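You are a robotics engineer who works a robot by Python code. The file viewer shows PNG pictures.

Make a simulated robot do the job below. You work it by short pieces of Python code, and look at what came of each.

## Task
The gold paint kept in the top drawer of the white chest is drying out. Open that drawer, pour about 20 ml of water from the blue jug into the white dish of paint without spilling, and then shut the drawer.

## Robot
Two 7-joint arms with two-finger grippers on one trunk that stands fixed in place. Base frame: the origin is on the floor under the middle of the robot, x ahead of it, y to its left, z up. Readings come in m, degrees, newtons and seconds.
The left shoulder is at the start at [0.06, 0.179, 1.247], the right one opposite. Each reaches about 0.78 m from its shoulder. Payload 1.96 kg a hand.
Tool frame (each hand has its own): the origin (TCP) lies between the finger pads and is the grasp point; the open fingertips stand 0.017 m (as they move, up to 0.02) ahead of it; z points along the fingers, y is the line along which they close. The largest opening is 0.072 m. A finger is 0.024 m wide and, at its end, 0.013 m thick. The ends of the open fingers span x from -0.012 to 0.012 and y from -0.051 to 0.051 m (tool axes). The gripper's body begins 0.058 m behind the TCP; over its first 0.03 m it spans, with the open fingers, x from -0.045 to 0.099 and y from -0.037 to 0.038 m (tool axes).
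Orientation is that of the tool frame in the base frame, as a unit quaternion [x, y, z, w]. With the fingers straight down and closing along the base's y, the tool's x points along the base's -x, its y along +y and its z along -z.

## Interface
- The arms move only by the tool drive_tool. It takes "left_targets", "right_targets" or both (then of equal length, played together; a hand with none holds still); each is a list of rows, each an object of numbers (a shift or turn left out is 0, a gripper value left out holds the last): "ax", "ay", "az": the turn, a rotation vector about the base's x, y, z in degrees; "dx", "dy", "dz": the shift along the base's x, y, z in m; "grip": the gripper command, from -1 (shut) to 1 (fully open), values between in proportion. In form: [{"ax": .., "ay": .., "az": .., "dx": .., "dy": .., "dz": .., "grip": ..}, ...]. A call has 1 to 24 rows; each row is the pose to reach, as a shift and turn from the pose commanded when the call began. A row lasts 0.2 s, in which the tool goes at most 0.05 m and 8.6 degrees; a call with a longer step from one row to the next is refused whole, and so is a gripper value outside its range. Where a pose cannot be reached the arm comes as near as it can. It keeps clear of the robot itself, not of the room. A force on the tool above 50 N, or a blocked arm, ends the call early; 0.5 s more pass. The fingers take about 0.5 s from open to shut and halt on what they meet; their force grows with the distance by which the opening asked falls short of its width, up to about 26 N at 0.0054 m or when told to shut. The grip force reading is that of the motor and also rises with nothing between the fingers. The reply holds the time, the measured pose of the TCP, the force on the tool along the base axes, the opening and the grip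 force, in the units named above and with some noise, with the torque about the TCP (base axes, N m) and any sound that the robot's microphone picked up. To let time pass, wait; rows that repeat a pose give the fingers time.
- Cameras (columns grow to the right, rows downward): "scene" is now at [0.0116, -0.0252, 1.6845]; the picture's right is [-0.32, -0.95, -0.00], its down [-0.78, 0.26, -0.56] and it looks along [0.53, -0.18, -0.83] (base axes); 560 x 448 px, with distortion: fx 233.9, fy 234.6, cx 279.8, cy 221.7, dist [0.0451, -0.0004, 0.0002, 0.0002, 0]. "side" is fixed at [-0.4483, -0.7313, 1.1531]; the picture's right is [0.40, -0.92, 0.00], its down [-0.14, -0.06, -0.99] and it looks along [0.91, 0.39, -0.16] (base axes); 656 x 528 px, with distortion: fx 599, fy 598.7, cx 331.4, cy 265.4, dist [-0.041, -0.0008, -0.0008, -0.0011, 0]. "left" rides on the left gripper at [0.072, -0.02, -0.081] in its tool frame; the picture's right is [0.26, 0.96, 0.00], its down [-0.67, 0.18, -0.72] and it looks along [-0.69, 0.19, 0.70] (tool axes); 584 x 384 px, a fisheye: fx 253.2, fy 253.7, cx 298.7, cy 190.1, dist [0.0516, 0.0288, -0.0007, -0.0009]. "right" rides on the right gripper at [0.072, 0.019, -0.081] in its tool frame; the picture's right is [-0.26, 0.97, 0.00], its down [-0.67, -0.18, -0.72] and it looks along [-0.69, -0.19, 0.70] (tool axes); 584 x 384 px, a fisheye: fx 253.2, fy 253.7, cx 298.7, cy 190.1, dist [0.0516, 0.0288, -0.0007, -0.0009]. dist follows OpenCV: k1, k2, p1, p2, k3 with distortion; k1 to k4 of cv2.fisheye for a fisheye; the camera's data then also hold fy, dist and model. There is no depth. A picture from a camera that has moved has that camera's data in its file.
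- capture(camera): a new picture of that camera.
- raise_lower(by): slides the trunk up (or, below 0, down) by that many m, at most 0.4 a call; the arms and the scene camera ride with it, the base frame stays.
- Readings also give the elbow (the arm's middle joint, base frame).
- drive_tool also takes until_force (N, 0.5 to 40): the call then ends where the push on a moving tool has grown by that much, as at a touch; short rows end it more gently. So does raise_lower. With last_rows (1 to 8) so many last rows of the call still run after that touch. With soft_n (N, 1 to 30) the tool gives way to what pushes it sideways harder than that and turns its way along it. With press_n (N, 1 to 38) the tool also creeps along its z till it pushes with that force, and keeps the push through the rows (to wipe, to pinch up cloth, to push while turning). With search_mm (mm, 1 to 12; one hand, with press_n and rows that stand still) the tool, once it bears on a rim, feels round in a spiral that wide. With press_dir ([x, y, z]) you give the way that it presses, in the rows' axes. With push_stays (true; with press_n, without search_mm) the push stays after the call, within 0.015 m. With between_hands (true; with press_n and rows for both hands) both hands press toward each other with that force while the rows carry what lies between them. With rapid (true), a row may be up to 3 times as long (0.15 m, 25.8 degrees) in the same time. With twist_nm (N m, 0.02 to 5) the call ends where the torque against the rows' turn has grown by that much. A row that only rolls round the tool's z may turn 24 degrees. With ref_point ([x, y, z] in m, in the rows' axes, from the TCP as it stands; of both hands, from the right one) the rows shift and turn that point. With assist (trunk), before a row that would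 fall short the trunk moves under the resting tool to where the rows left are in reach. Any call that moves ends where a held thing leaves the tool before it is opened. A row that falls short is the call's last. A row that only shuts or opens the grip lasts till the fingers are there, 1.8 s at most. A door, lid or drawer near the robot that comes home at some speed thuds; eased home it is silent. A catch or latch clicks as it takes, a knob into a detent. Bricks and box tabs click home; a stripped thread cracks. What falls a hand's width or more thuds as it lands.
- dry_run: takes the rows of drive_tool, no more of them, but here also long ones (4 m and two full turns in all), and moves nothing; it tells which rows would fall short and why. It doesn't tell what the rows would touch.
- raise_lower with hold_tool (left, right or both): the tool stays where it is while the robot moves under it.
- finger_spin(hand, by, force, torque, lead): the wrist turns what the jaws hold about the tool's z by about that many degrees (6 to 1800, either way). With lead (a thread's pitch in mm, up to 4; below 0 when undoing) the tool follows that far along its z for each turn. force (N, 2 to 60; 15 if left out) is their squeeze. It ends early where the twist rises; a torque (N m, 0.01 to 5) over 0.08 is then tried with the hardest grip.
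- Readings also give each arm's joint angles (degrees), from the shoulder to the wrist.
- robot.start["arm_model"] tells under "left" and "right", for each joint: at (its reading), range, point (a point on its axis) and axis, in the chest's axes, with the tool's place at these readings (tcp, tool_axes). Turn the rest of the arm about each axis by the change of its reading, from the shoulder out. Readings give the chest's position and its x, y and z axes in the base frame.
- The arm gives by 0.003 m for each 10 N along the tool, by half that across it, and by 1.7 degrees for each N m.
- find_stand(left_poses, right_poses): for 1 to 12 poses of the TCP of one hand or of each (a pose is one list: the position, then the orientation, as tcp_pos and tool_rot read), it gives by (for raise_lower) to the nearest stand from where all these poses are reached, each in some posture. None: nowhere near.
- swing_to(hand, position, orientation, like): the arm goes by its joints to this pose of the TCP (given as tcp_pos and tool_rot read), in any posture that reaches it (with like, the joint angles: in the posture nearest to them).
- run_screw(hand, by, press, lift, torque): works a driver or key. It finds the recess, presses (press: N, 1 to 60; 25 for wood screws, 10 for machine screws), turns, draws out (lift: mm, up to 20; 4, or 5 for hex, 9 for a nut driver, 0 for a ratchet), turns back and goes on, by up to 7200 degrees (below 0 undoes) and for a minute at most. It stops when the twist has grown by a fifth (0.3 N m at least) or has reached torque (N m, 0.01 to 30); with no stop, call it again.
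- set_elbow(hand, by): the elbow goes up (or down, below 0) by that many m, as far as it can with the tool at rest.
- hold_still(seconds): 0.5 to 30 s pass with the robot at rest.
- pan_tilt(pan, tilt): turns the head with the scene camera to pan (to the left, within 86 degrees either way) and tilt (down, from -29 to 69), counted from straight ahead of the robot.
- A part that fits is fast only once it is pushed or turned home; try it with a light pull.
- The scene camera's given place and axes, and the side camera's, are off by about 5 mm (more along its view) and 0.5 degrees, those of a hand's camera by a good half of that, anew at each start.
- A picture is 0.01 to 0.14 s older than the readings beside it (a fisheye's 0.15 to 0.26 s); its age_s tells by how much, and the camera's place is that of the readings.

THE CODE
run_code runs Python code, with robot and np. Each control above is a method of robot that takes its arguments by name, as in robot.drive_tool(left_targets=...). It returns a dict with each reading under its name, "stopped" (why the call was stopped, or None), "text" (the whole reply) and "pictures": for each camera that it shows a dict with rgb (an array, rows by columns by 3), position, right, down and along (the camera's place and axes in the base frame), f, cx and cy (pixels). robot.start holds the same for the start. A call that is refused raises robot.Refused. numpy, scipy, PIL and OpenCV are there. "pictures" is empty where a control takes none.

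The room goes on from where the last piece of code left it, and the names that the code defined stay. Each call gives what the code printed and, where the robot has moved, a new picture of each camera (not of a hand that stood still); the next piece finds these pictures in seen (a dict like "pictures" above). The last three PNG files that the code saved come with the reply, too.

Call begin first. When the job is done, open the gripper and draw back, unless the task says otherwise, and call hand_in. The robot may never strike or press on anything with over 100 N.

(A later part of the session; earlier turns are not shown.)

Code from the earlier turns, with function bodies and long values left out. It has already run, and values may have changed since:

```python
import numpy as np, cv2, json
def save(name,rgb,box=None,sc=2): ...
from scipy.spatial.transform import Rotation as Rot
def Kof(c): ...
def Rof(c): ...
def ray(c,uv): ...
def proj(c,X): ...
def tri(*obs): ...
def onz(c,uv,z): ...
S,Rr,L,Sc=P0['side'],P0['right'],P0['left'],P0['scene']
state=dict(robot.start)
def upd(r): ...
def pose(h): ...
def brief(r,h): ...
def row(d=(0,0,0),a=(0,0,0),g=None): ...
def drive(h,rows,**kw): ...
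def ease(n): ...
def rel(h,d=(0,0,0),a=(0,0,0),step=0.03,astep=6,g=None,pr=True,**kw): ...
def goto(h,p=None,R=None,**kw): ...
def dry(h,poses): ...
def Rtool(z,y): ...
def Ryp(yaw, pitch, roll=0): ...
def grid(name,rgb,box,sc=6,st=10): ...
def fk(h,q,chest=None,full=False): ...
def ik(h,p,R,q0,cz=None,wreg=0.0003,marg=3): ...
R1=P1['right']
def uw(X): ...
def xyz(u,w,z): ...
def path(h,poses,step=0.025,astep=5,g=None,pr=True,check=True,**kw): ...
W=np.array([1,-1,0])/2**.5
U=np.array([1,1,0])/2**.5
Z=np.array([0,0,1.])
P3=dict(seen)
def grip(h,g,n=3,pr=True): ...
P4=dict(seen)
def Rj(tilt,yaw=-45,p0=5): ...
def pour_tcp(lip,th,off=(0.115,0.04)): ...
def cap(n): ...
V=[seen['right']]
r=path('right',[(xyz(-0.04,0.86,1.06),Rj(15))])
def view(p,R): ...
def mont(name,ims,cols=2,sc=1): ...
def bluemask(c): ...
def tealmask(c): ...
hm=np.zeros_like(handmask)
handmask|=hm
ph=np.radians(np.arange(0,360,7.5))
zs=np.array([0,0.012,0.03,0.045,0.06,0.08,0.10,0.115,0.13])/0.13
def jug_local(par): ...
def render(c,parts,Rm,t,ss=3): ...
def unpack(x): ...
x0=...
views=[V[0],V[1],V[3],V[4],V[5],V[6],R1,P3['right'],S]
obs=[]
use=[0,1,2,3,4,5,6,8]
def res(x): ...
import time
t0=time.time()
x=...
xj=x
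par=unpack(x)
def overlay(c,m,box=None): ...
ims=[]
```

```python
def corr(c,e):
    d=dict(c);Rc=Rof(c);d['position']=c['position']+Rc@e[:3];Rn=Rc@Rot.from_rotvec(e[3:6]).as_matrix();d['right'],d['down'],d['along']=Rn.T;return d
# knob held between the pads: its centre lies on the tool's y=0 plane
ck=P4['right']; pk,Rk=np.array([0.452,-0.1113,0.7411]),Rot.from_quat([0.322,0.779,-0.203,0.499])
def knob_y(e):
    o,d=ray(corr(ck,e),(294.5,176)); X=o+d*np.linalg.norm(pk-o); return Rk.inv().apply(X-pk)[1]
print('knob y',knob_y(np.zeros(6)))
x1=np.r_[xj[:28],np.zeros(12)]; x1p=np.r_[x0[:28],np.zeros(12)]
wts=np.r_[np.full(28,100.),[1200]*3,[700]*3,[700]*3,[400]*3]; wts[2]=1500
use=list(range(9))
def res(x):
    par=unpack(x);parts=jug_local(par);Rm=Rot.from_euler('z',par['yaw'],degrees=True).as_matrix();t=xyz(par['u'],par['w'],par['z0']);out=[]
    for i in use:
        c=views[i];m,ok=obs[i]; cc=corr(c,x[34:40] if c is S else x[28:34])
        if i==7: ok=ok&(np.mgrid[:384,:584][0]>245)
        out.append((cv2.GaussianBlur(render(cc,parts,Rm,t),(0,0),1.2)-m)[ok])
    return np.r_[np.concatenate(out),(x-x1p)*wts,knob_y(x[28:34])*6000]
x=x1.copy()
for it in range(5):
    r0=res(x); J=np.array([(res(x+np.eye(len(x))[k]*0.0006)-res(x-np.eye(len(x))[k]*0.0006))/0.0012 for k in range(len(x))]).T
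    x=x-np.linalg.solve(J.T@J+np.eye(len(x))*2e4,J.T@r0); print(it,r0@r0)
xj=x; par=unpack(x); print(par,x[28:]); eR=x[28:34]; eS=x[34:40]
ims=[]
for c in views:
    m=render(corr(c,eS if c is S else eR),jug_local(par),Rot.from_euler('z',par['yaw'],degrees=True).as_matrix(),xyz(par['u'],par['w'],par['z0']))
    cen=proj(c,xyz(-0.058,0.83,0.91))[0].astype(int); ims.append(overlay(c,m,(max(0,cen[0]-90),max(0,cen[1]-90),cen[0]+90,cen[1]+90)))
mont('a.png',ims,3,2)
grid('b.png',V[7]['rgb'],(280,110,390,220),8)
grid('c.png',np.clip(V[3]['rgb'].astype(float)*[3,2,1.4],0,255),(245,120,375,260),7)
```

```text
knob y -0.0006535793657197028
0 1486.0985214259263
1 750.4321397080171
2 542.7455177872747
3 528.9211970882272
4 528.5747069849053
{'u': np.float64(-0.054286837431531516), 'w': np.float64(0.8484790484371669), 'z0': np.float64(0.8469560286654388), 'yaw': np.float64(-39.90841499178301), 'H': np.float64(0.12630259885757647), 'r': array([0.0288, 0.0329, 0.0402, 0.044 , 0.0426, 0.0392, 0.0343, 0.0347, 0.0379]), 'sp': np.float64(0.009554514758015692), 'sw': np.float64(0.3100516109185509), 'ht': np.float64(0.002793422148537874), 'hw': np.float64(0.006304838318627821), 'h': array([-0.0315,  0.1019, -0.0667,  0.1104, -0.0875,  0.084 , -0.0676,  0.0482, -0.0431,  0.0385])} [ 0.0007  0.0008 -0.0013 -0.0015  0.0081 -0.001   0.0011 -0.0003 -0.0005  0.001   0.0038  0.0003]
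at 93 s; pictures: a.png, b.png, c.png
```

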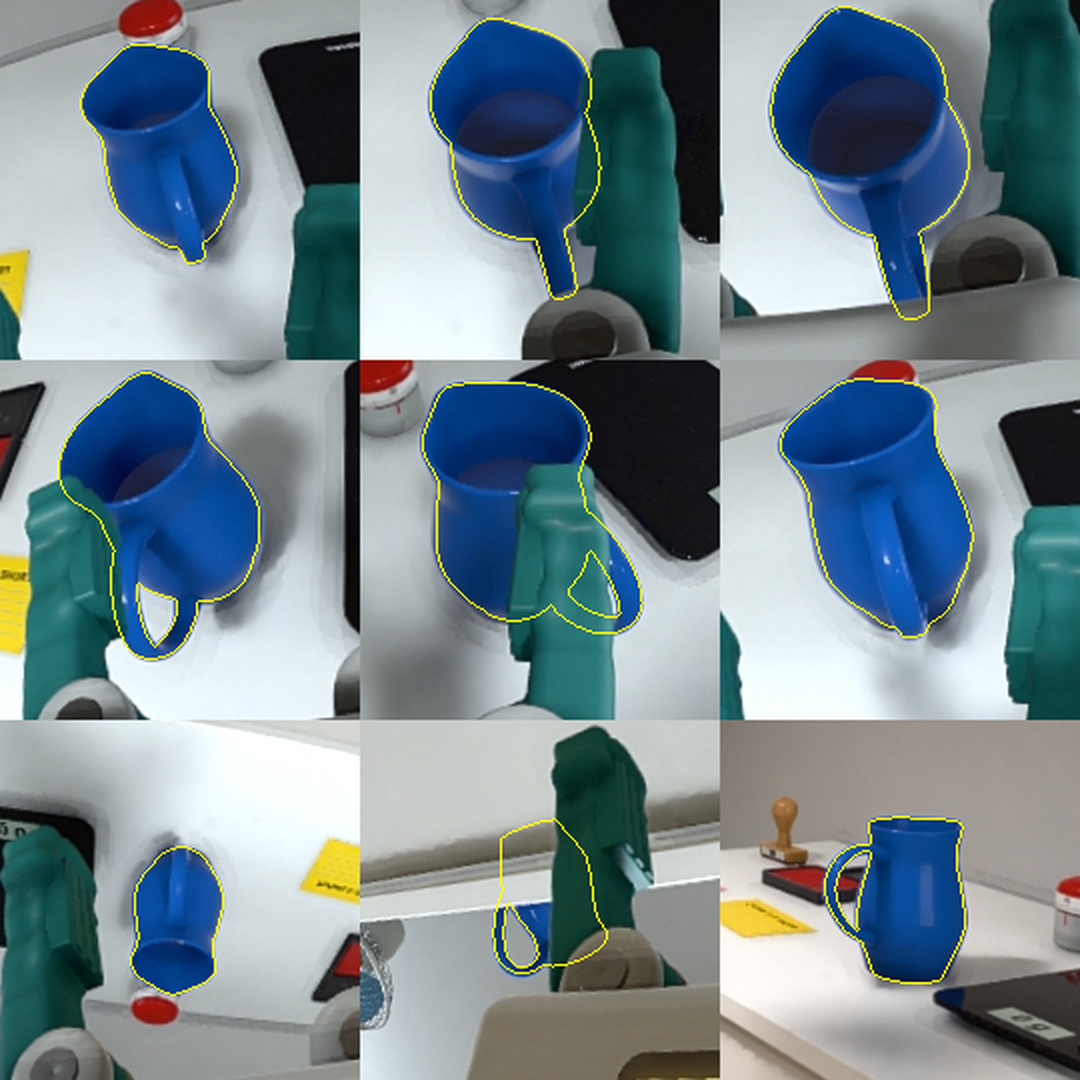

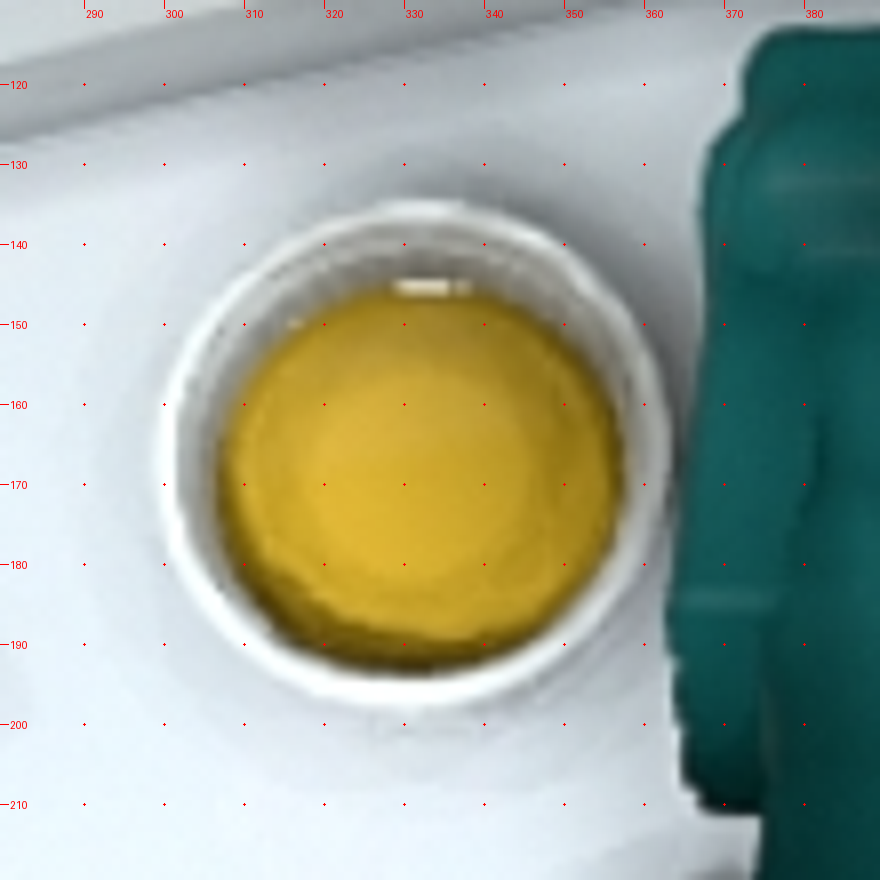

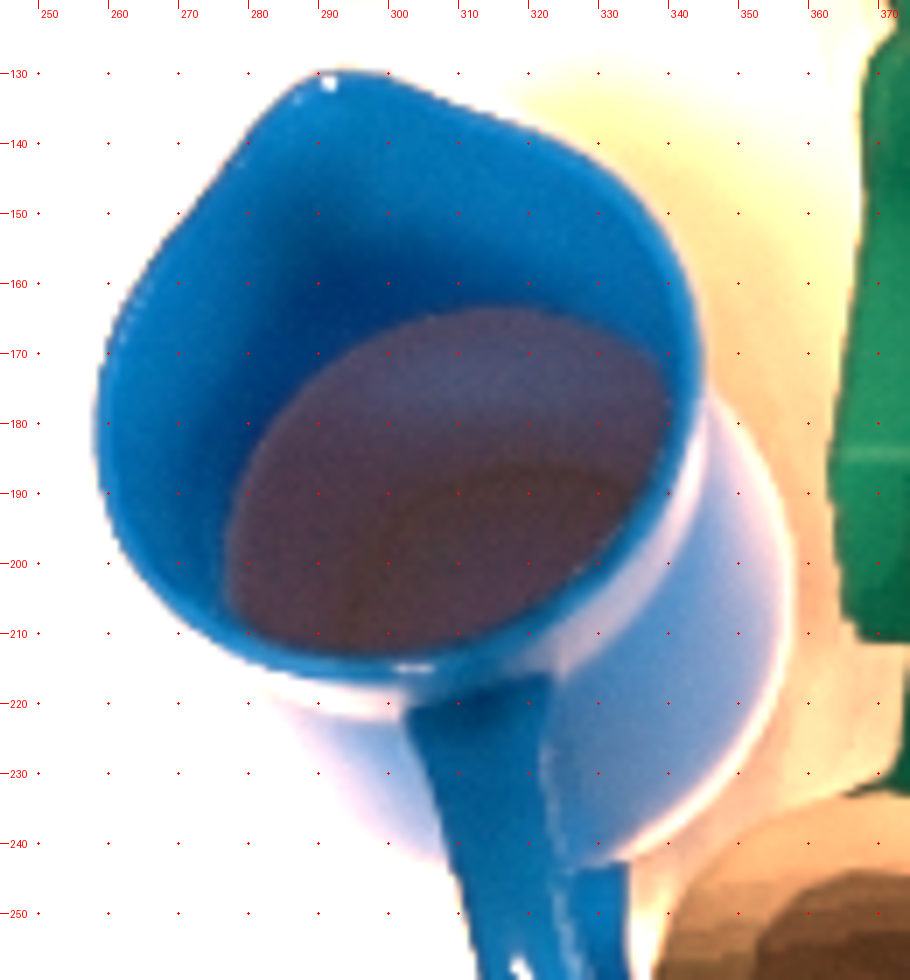

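```python
cR=lambda c:corr(c,eR); cS=lambda c:corr(c,eS)
J0=xyz(par['u'],par['w'],par['z0']); RJ0=Rot.from_euler('z',par['yaw'],degrees=True)
wall=0.0028
rin=lambda z: np.interp(z,zs*par['H'],par['r'])+0.0004-wall
for v,pts in [(3,[(316,163.3),(300,166),(285,178),(277,198),(330,167),(340,176)]),(1,[(336,134),(322,137),(310,147)]),(2,[(350,212),(330,218),(310,246)])]:
    out=[]
    for uv in pts:
        o,d=ray(cR(V[v]),uv); zz=np.linspace(0.10,0.01,901); X=o+np.outer((J0[2]+zz-o[2])/d[2],d); f=np.hypot(*(X-J0)[:,:2].T)-rin(zz)
        i=np.where((f[:-1]<0)&(f[1:]>=0))[0]; out.append(zz[i[0]] if len(i) else None)
    print(v,out)
g=np.arange(-0.05,0.05,0.001)+.0005; GX,GY,GZ=np.meshgrid(g,g,np.arange(0.004,par['H'],0.001)+.0005,indexing='ij')
kk=np.clip((GZ/par['H']-0.77)/0.23,0,1)**1.5
ins=np.hypot(GX,GY)<rin(GZ)+par['sp']*kk*np.exp(-(np.arctan2(GY,GX)/par['sw'])**2)
PX,PZ=GX[ins],GZ[ins]
for h in (0.05,0.055,0.06,0.065,0.07,0.075): print('level',h,(PZ<h).sum()/1000)
zl=np.linspace(0.09,par['H'],40); xl=rin(zl)+par['sp']*np.clip((zl/par['H']-0.77)/0.23,0,1)**1.5
def cap_ml(th,head=0):
    t=np.radians(th); return ((PZ*np.cos(t)-PX*np.sin(t))<np.max(zl*np.cos(t)-xl*np.sin(t))+head).sum()/1000
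print([(th,cap_ml(th)) for th in range(30,91,3)])
Sd=cap('side'); grid('a.png',Sd['rgb'],(395,440,485,510),10)
o=[(cR(V[7]),(331.3,166.2)),(cR(V[5]),(483,286.5)),(cS(Sd),(439,466.5))]
X,e=tri(*o); print('dish',uw(X),e,[uw(onz(cR(V[7]),uv,X[2])) for uv in [(299.3,166),(363.3,166),(332,134.5),(331,198)]])
for nm,o in [('T',[(cR(V[1]),(513.5,174)),(cR(V[2]),(543,248.5)),(cR(V[0]),(471,112)),(cR(V[4]),(466,210))]),('logo',[(cR(V[1]),(431,83.5)),(cR(V[2]),(456,131)),(cR(V[0]),(396,43))])]:
    X,e=tri(*o); print(nm,uw(X),e)
zsc=X[2]
print('scale corners',[uw(onz(cR(V[2]),uv,zsc)) for uv in [(440,293),(562,262),(500,113)]],uw(onz(cR(V[1]),(380,84),zsc)),'display',[uw(onz(cR(V[2]),uv,zsc)) for uv in [(479,254),(524,244)]])
print('top edge',[uw(onz(cR(V[7]),uv,0.847)) for uv in [(26,199),(280,112),(500,68)]])
```

```text
3 [np.float64(0.0736), np.float64(0.0761), np.float64(0.0754), np.float64(0.078), np.float64(0.069), np.float64(0.0513)]
1 [np.float64(0.0713), np.float64(0.0745), np.float64(0.0751)]
2 [np.float64(0.0823), np.float64(0.0757), np.float64(0.09960000000000001)]
level 0.05 190.792
level 0.055 216.948
level 0.06 242.38
level 0.065 266.884
level 0.07 290.316
level 0.075 312.692
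[(30, np.float64(407.09)), (33, np.float64(394.716)), (36, np.float64(380.868)), (39, np.float64(364.888)), (42, np.float64(346.808)), (45, np.float64(326.706)), (48, np.float64(302.446)), (51, np.float64(276.722)), (54, np.float64(249.004)), (57, np.float64(220.51)), (60, np.float64(193.622)), (63, np.float64(167.846)), (66, np.float64(143.018)), (69, np.float64(119.086)), (72, np.float64(97.246)), (75, np.float64(78.18)), (78, np.float64(61.55)), (81, np.float64(47.186)), (84, np.float64(34.632)), (87, np.float64(24.322)), (90, np.float64(16.212))]
dish [-0.1464  0.6407  0.7304] [0.0042 0.0036 0.0025] [array([-0.1053,  0.6479,  0.7304]), array([-0.1938,  0.6302,  0.7304]), array([-0.1597,  0.6845,  0.7304]), array([-0.1419,  0.5947,  0.7304])]
T [-0.2862  0.8135  0.866 ] [0.0008 0.0001 0.0014 0.0011]
logo [-0.2284  0.9903  0.865 ] [0.0016 0.0003 0.0018]
scale corners [array([-0.1453,  0.7945,  0.865 ]), array([-0.3087,  0.7914,  0.865 ]), array([-0.3115,  1.0093,  0.865 ])] [-0.1456  1.006   0.865 ] display [array([-0.2008,  0.8267,  0.865 ]), array([-0.2624,  0.8247,  0.865 ])]
top edge [array([0.4233, 0.6764, 0.847 ]), array([-0.1137,  0.6758,  0.847 ]), array([-0.3582,  0.6829,  0.847 ])]
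at 93 s; pictures: a.png
```

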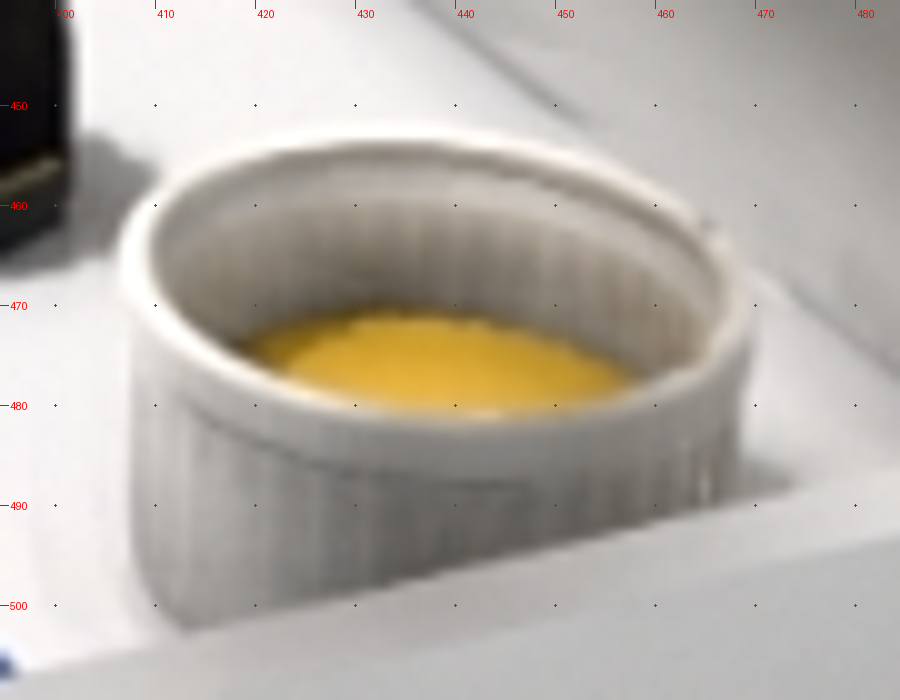

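```python
view(xyz(-0.12,0.57,0.90),Rj(45,yaw=-60))
view(xyz(-0.08,0.55,0.88),Rj(45,yaw=-80))
view(xyz(-0.13,0.47,0.93),Rj(45,yaw=-50))
view(xyz(-0.03,0.55,0.92),Rj(45,yaw=-50))
mont('a.png',[V[i]['rgb'] for i in (8,9)],1,2);mont('b.png',[V[i]['rgb'] for i in (10,11)],1,2)
```

```text
8 [-0.1192  0.5716  0.8994] [ 79.9  55.5  31.6 127.1  27.6 -44.4 142. ]
9 [-0.0804  0.5495  0.8797] [ 69.9  63.6  35.8 123.9  48.  -62.  149.8]
NOT RUN right hand would fall short: row 1 (row 1: joint 4 at its end (1 is at the shoulder); short by 0.019 m and 5.0 degrees; the last pose is in reach with the trunk moved by 0.05 m; with assist the robot looks for a place from which the rows are in reach)
10 [-0.0804  0.5495  0.8797] [ 69.9  63.6  35.8 123.9  48.  -62.  149.8]
11 [-0.0298  0.5491  0.9208] [ 72.1  53.   37.6 133.   31.9 -48.8 139.8]
at 100 s; pictures: scene, right, side, a.png, b.png
```

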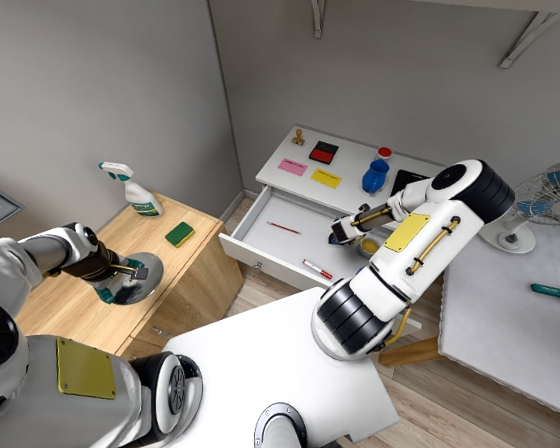

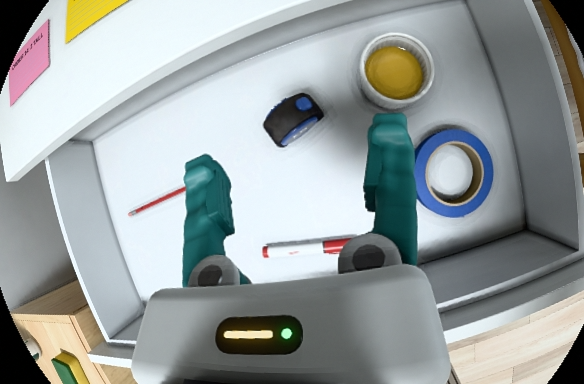

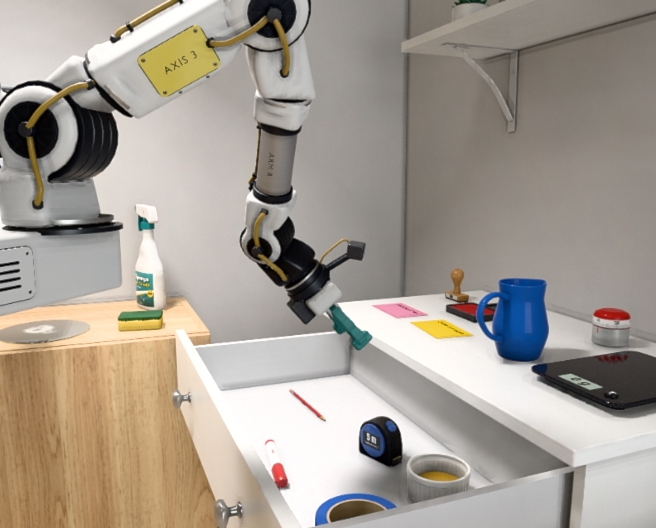

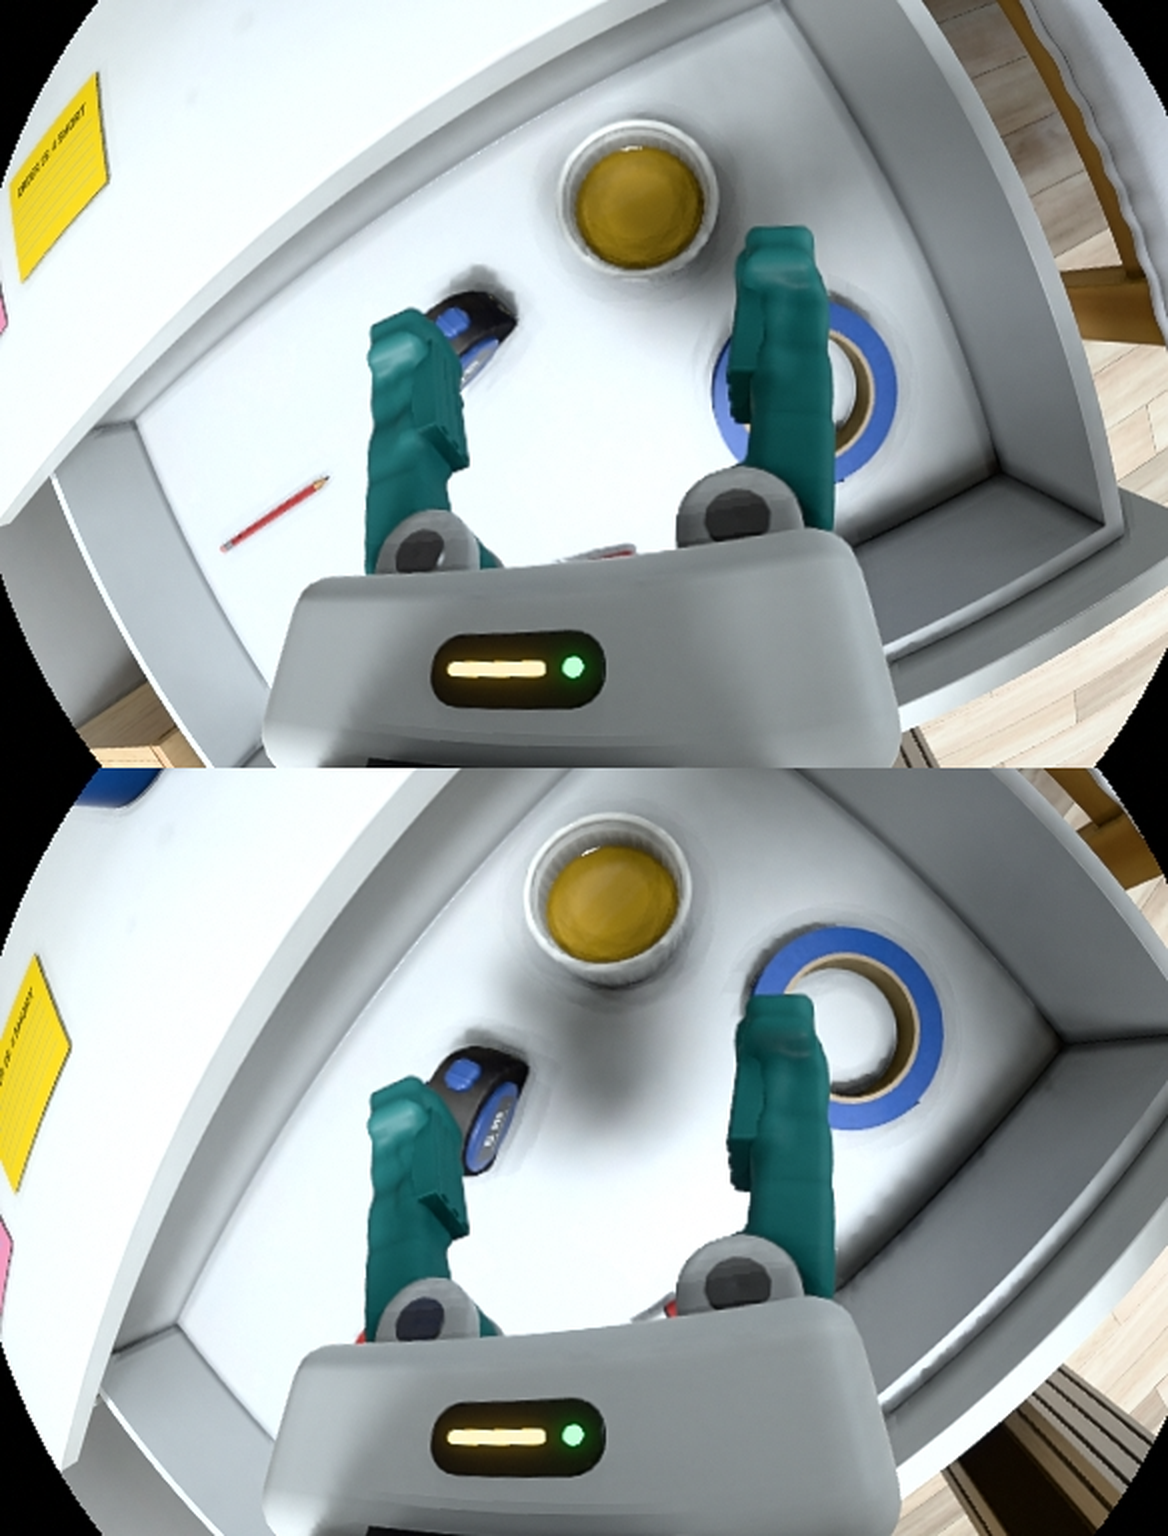

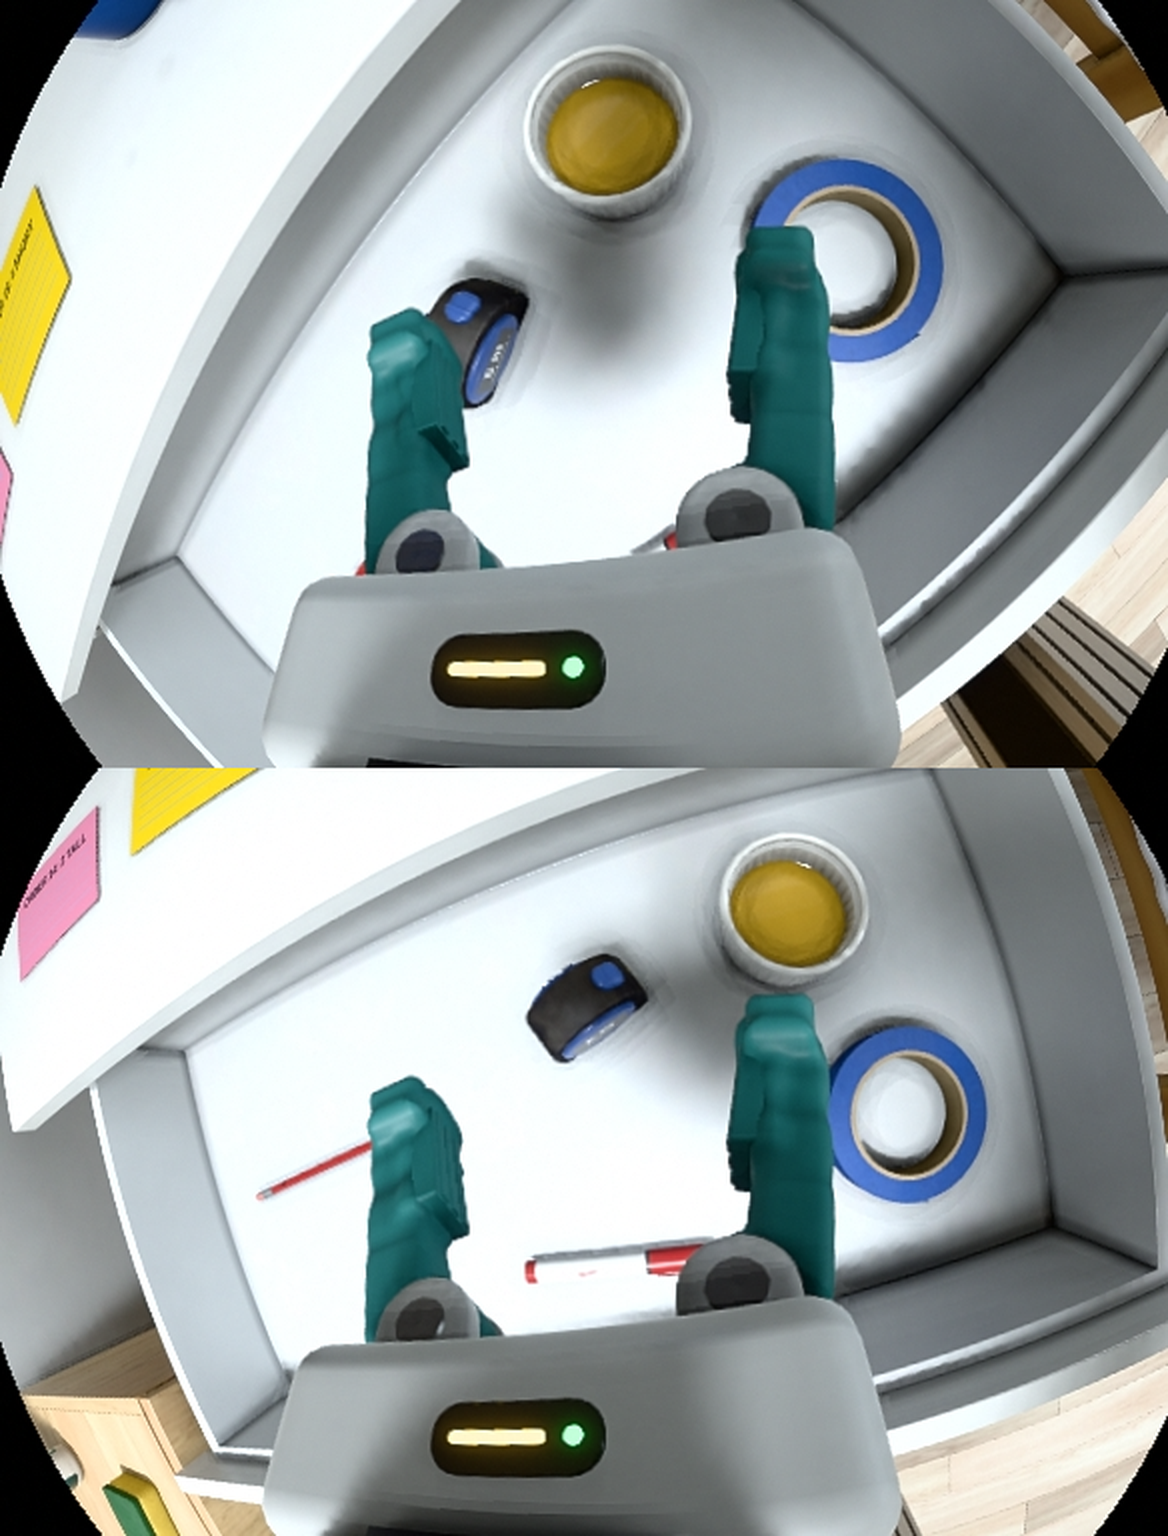

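```python
def h2(x,y): return (x/2-.25,(y%768)/2-.25)
X,e=tri((cR(V[7]),(331.3,166.2)),(cR(V[8]),h2(637.5,199)),(cR(V[9]),h2(608,894)),(cR(V[11]),h2(794,907)),(cS(Sd),(438.5,466.7))); DISH=X; print('dish',uw(X),e)
print([np.linalg.norm(onz(cR(V[8]),h2(*p),X[2])-X) for p in [(557,199),(719,199),(637,120),(637,279)]])
X,e=tri((cR(V[9]),h2(850,1028)),(cR(V[11]),h2(909,1113)),(cR(V[8]),h2(807,393)),(cS(Sd),(356,508)));TAPE=X;print('tape',uw(X),e,np.linalg.norm(onz(cR(V[11]),h2(986,1113),X[2])-X))
for nm,o in [('floor corner FR',[(8,(1000,475)),(9,(1060,1043)),(11,(1053,1227))]),('floor BL',[(8,(135,423)),(9,(179,1324)),(11,(185,1052))]),('measure button',[(8,(453,321)),(9,(461,1074)),(11,(607,973))]),('measure corner',[(8,(517,321)),(9,(528,1070)),(11,(647,998))]),('wall top FR',[(8,(1106,524)),(11,(1157,1268))])]:
    X,e=tri(*[(cR(V[i]),h2(*p)) for i,p in o]);print(nm,uw(X),e)
print('measure outline',[uw(onz(cR(V[11]),h2(*p),0.72)) for p in [(647,998),(565,1062),(527,1018),(612,953)]],'marker',uw(onz(cR(V[11]),h2(530,1272),0.695)),uw(onz(cR(V[11]),h2(700,1258),0.695)))
```

```text
dish [-0.149   0.6377  0.7333] [0.0012 0.001  0.0013 0.0018 0.0017]
[np.float64(0.04540486497982296), np.float64(0.044149501083201974), np.float64(0.04703735221657994), np.float64(0.04325057588553684)]
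tape [-0.1865  0.4974  0.7216] [0.0004 0.0014 0.0032 0.0042] 0.05520123457164453
floor corner FR [-0.295   0.3853  0.7015] [0.0018 0.0033 0.0016]
floor BL [0.3868 0.7299 0.6886] [0.001  0.0013 0.0006]
measure button [-0.0301  0.6243  0.7516] [0.     0.0004 0.0004]
measure corner [-0.0457  0.6149  0.6927] [0.0007 0.0016 0.001 ]
wall top FR [-0.3043  0.3789  0.7925] [0.0001 0.0001]
measure outline [array([-0.0469,  0.6103,  0.72  ]), array([0.0135, 0.5875, 0.72  ]), array([0.0292, 0.6221, 0.72  ]), array([-0.0345,  0.6444,  0.72  ])] marker [0.0881 0.4547 0.695 ] [-0.0333  0.4365  0.695 ]
at 100 s; pictures: none, as the robot has not moved
```

```python
rings,hr=jug_local(par); JP=np.vstack(rings); JPd=np.vstack([rings[i]*(1-t)+rings[i+1]*t for i in range(len(rings)-1) for t in (0,.25,.5,.75)]+[rings[-1]]+hr)
LIP=np.array([par['r'][-1]+par['sp'],0,par['H']]); GRIP=np.array([-0.060,0,0.104])
def RJ(yaw,tilt): return Rot.from_euler('z',yaw,degrees=True)*Rot.from_euler('y',tilt,degrees=True)
def clear(Rjug,t):
    P=Rjug.apply(JPd)+t; Q=np.c_[P@U,P@W,P[:,2]]
    cyl=lambda c,r,z: np.hypot(np.maximum(np.hypot(Q[:,0]-c[0],Q[:,1]-c[1])-r,0),np.maximum(Q[:,2]-z,0)).min()
    return dict(dish=cyl((-0.149,0.638),0.046,0.734),tape=cyl((-0.186,0.497),0.058,0.723),meas=cyl((-0.009,0.616),0.042,0.762),floor=Q[:,2].min()-0.695,top=np.hypot(np.maximum(0.675-Q[:,1],0),np.maximum(np.abs(Q[:,2]-0.835)-0.013,0)).min())
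def lip_pose(yaw,tilt,back,z):
    Rq=RJ(yaw,tilt); lip=np.array([DISH[0],DISH[1],z])-back*np.array([np.cos(np.radians(yaw)),np.sin(np.radians(yaw)),0]); return Rq,lip-Rq.apply(LIP)
for yaw in (-70,-80):
  for tilt,z in [(20,0.86),(30,0.82),(38,0.80),(43,0.785),(46,0.778),(50,0.778)]:
    print(yaw,tilt,z,{k:round(float(v),3) for k,v in clear(*lip_pose(yaw,tilt,0.008,z)).items()})
yj=par['yaw']; Rg=Ryp(yj,0,180)
jp=lambda v: J0+RJ0.apply(v)
r=path('right',[(xyz(-0.06,0.62,0.97),Ryp(-45,25,180)),(jp([-0.16,0,0.11]),Ryp(yj,5,180)),(jp([-0.12,0,0.104]),Rg)],g=0.1)
```

```text
-70 20 0.86 {'dish': 0.026, 'tape': 0.034, 'meas': 0.041, 'floor': 0.053, 'top': 0.045}
-70 30 0.82 {'dish': 0.016, 'tape': 0.011, 'meas': 0.033, 'floor': 0.025, 'top': 0.044}
-70 38 0.8 {'dish': 0.015, 'tape': 0.008, 'meas': 0.033, 'floor': 0.017, 'top': 0.048}
-70 43 0.785 {'dish': 0.013, 'tape': 0.005, 'meas': 0.034, 'floor': 0.01, 'top': 0.052}
-70 46 0.778 {'dish': 0.012, 'tape': 0.004, 'meas': 0.034, 'floor': 0.009, 'top': 0.054}
-70 50 0.778 {'dish': 0.016, 'tape': 0.008, 'meas': 0.034, 'floor': 0.016, 'top': 0.052}
-80 20 0.86 {'dish': 0.026, 'tape': 0.041, 'meas': 0.028, 'floor': 0.053, 'top': 0.044}
-80 30 0.82 {'dish': 0.016, 'tape': 0.027, 'meas': 0.019, 'floor': 0.025, 'top': 0.042}
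-80 38 0.8 {'dish': 0.015, 'tape': 0.024, 'meas': 0.016, 'floor': 0.017, 'top': 0.043}
-80 43 0.785 {'dish': 0.013, 'tape': 0.02, 'meas': 0.016, 'floor': 0.01, 'top': 0.046}
-80 46 0.778 {'dish': 0.012, 'tape': 0.019, 'meas': 0.016, 'floor': 0.009, 'top': 0.047}
-80 50 0.778 {'dish': 0.016, 'tape': 0.023, 'meas': 0.016, 'floor': 0.016, 'top': 0.045}
t 102.7 stop None p [ 0.4696 -0.5639  0.9495] q [ 0.665 -0.242  0.664  0.241] F [0.1 1.1 0.4] T [-0.01  0.04  0.  ] w 0.0399 gf 0.0 
  j [ 72.7  79.4  30.   94.7 -24.5 -70.4 156.5] el [ 0.159  -0.4336  1.2174]
  uw [-0.0667  0.7308  0.9495]
at 103 s; pictures: scene, right, side
```

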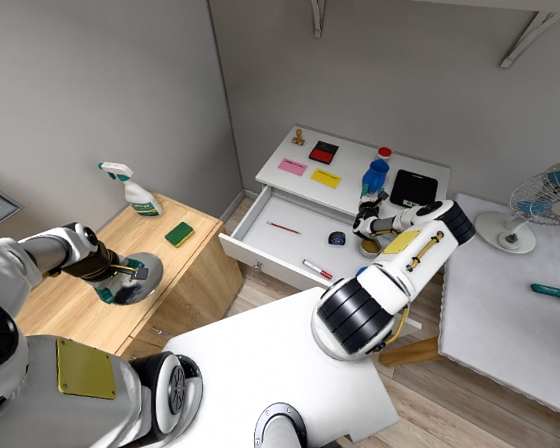

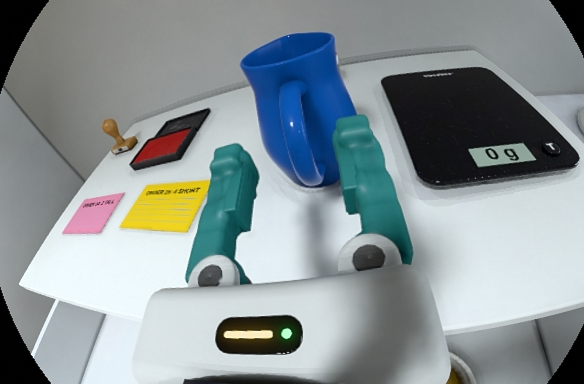

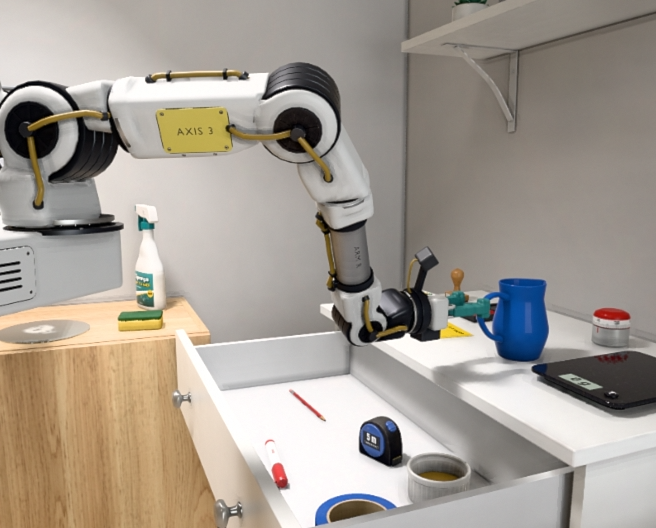

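```python
def ov(c,Rjug,t,side=False,pts=[]):
    cc=cS(c) if side else cR(c)
    im=overlay(c,render(cc,(rings,hr),Rjug.as_matrix(),t))
    for p in pts:
        q=proj(cc,p)[0]; cv2.circle(im,(int(round(q[0])),int(round(q[1]))),1,(255,0,0),-1)
    return im
hcen=[jp([np.mean(h[:,0]),0,np.mean(h[:,2])]) for h in hr]
i1=ov(cap('right'),RJ0,J0,pts=hcen)
r=goto('right',jp(GRIP+[-0.001,0,0.0005]),Rg,step=0.008,until_force=2.5); print(RJ0.inv().apply(pose('right')[0]-J0))
r=upd(robot.hold_still(seconds=6)); F0=np.array(r['right_mean force']); print(F0)
i2=ov(cap('right'),RJ0,J0,pts=hcen)
mont('a.png',[i1[:280,170:430],i2[:280,170:430]],2,2.5)
save('b.png',cap('side')['rgb'],(410,240,580,380),6)
```

```text
t 106.1 stop None p [ 0.5164 -0.5982  0.9521] q [ 0.664 -0.242  0.664  0.242] F [0.1 0.7 0.1] T [0.   0.01 0.01] w 0.0399 gf 0.1 
  j [ 67.8  83.6  31.5  79.1 -23.4 -60.9 158.4] el [ 0.18   -0.4213  1.1993]
[-0.0604  0.0018  0.1051]
[ 0.   -0.05  0.07]
at 112 s; pictures: scene, right, side, a.png, b.png
```

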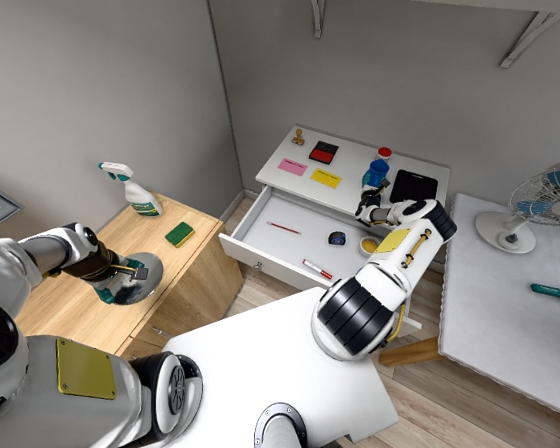

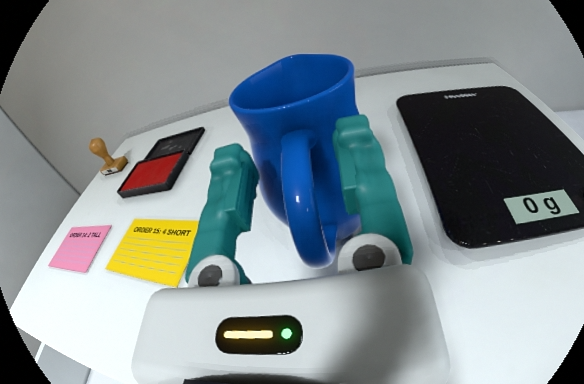

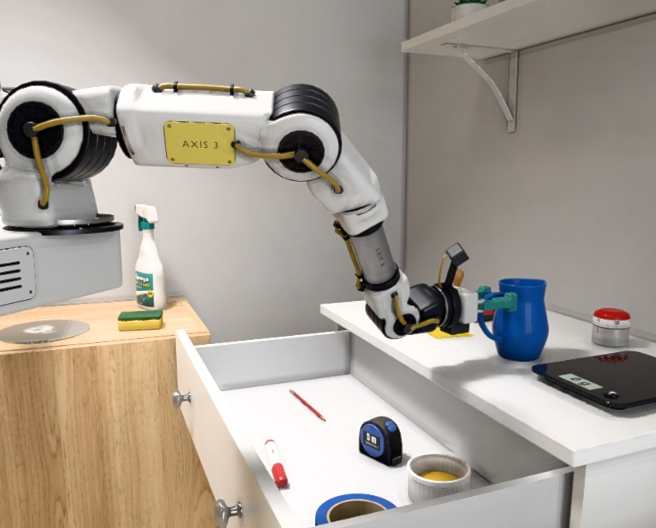

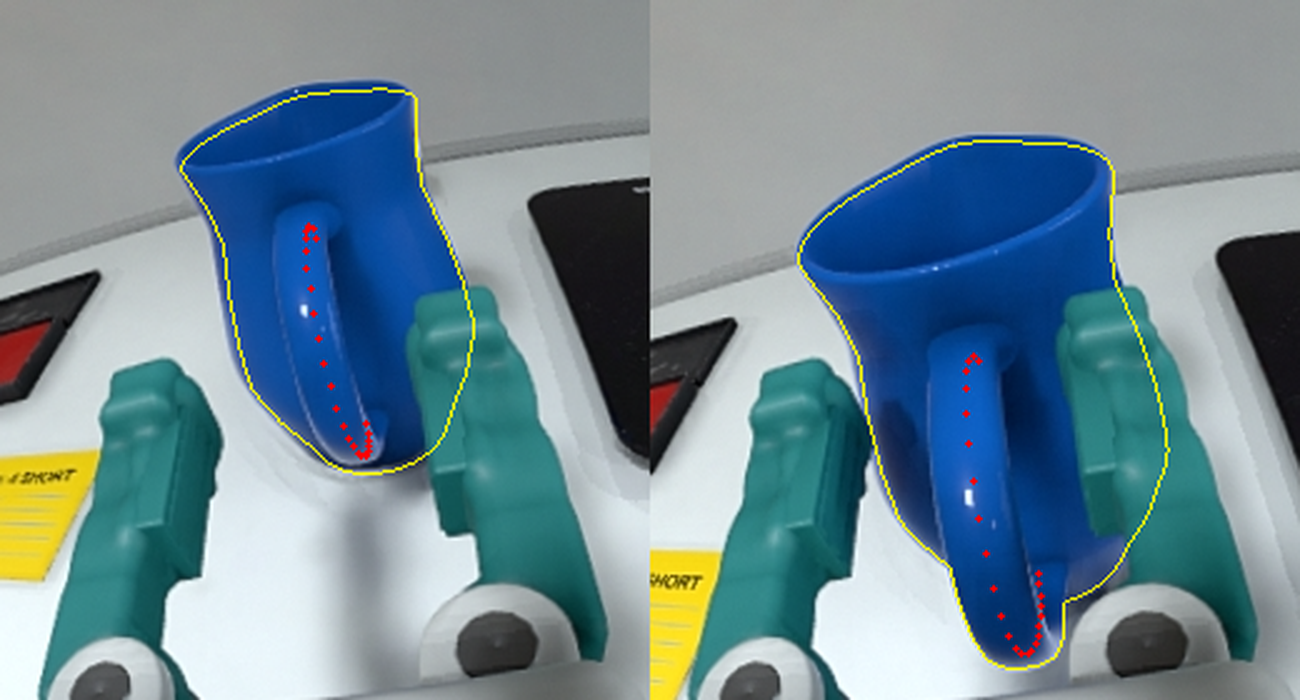

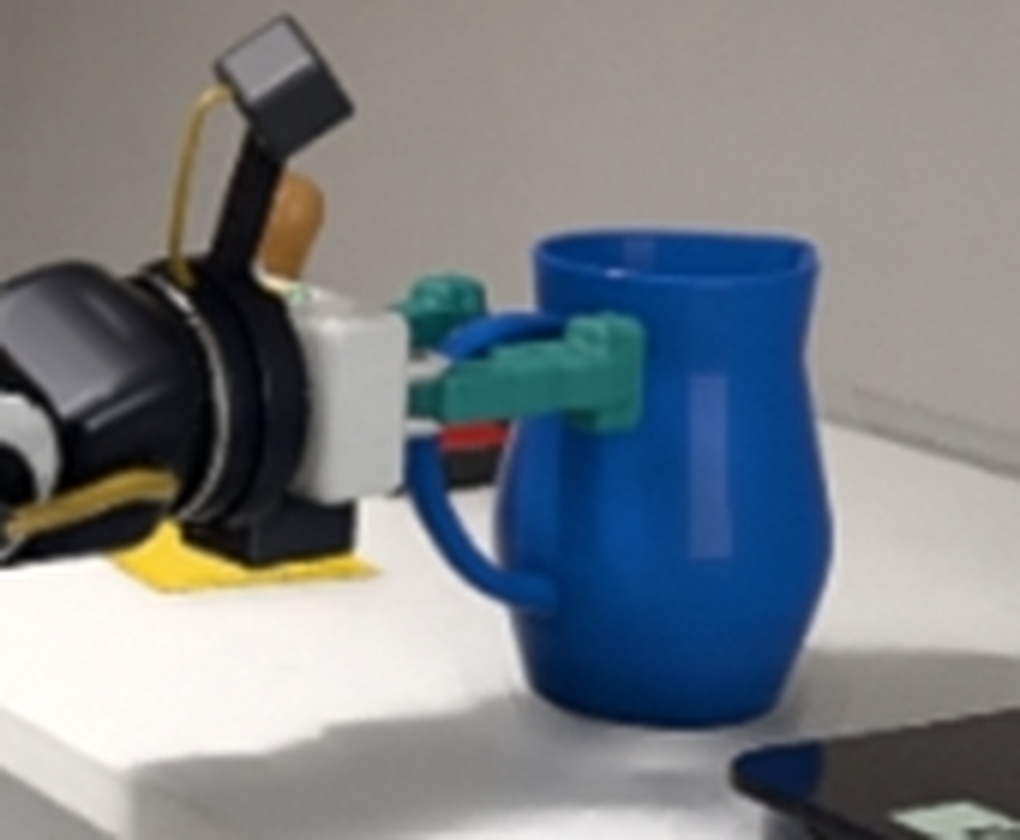

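```python
r=rel('right',RJ0.apply([0,-0.001,0.002]),step=0.002)
r=drive('right',[row(g=g) for g in (-0.1,-0.25,-0.4,-0.5,-0.5,-0.6,-0.7,-0.8,-1,-1,-1)]); brief(r,'right')
home_tcp=pose('right'); print(RJ0.inv().apply(home_tcp[0]-J0))
g0=cap('right'); s0=cap('side')
r=rel('right',Z*0.012,step=0.002)
r=upd(robot.hold_still(seconds=3)); print(r['right_mean force'],r['right_torque'])
g1=cap('right'); s1=cap('side')
mont('a.png',[g0['rgb'][:280,170:430],g1['rgb'][:280,170:430]],2,2.5)
mont('b.png',[s0['rgb'][240:380,440:580],s1['rgb'][240:380,440:580]],2,5)
```

```text
t 112.7 stop None p [ 0.5152 -0.5986  0.9536] q [ 0.664 -0.243  0.665  0.241] F [-0.1 -0.6 -0.4] T [-0.03 -0.01 -0.02] w 0.0399 gf 0.0 
  j [ 68.1  83.2  31.5  79.7 -23.4 -61.  158.4] el [ 0.1754 -0.4239  1.1992]
t 116.1 stop None p [ 0.5153 -0.5986  0.9541] q [ 0.663 -0.241  0.665  0.245] F [-1.3 -1.8  2.2] T [ 0.   -0.05 -0.05] w 0.0139 gf 26.5 
  j [ 67.9  83.4  31.5  79.4 -23.3 -61.2 158. ] el [ 0.1785 -0.4227  1.1978]
[-0.061   0.0008  0.1071]
t 118.2 stop None p [ 0.5148 -0.5998  0.9665] q [ 0.664 -0.241  0.664  0.245] F [-0.5 -0.5 -3.4] T [ 0.02  0.09 -0.05] w 0.0139 gf 26.1 
  j [ 68.6  81.1  32.   81.6 -22.5 -60.7 157.5] el [ 0.1766 -0.4228  1.2108]
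[-0.05, -0.45, -3.05] [-0.01, 0.07, -0.05]
at 121 s; pictures: scene, right, side, a.png, b.png
```

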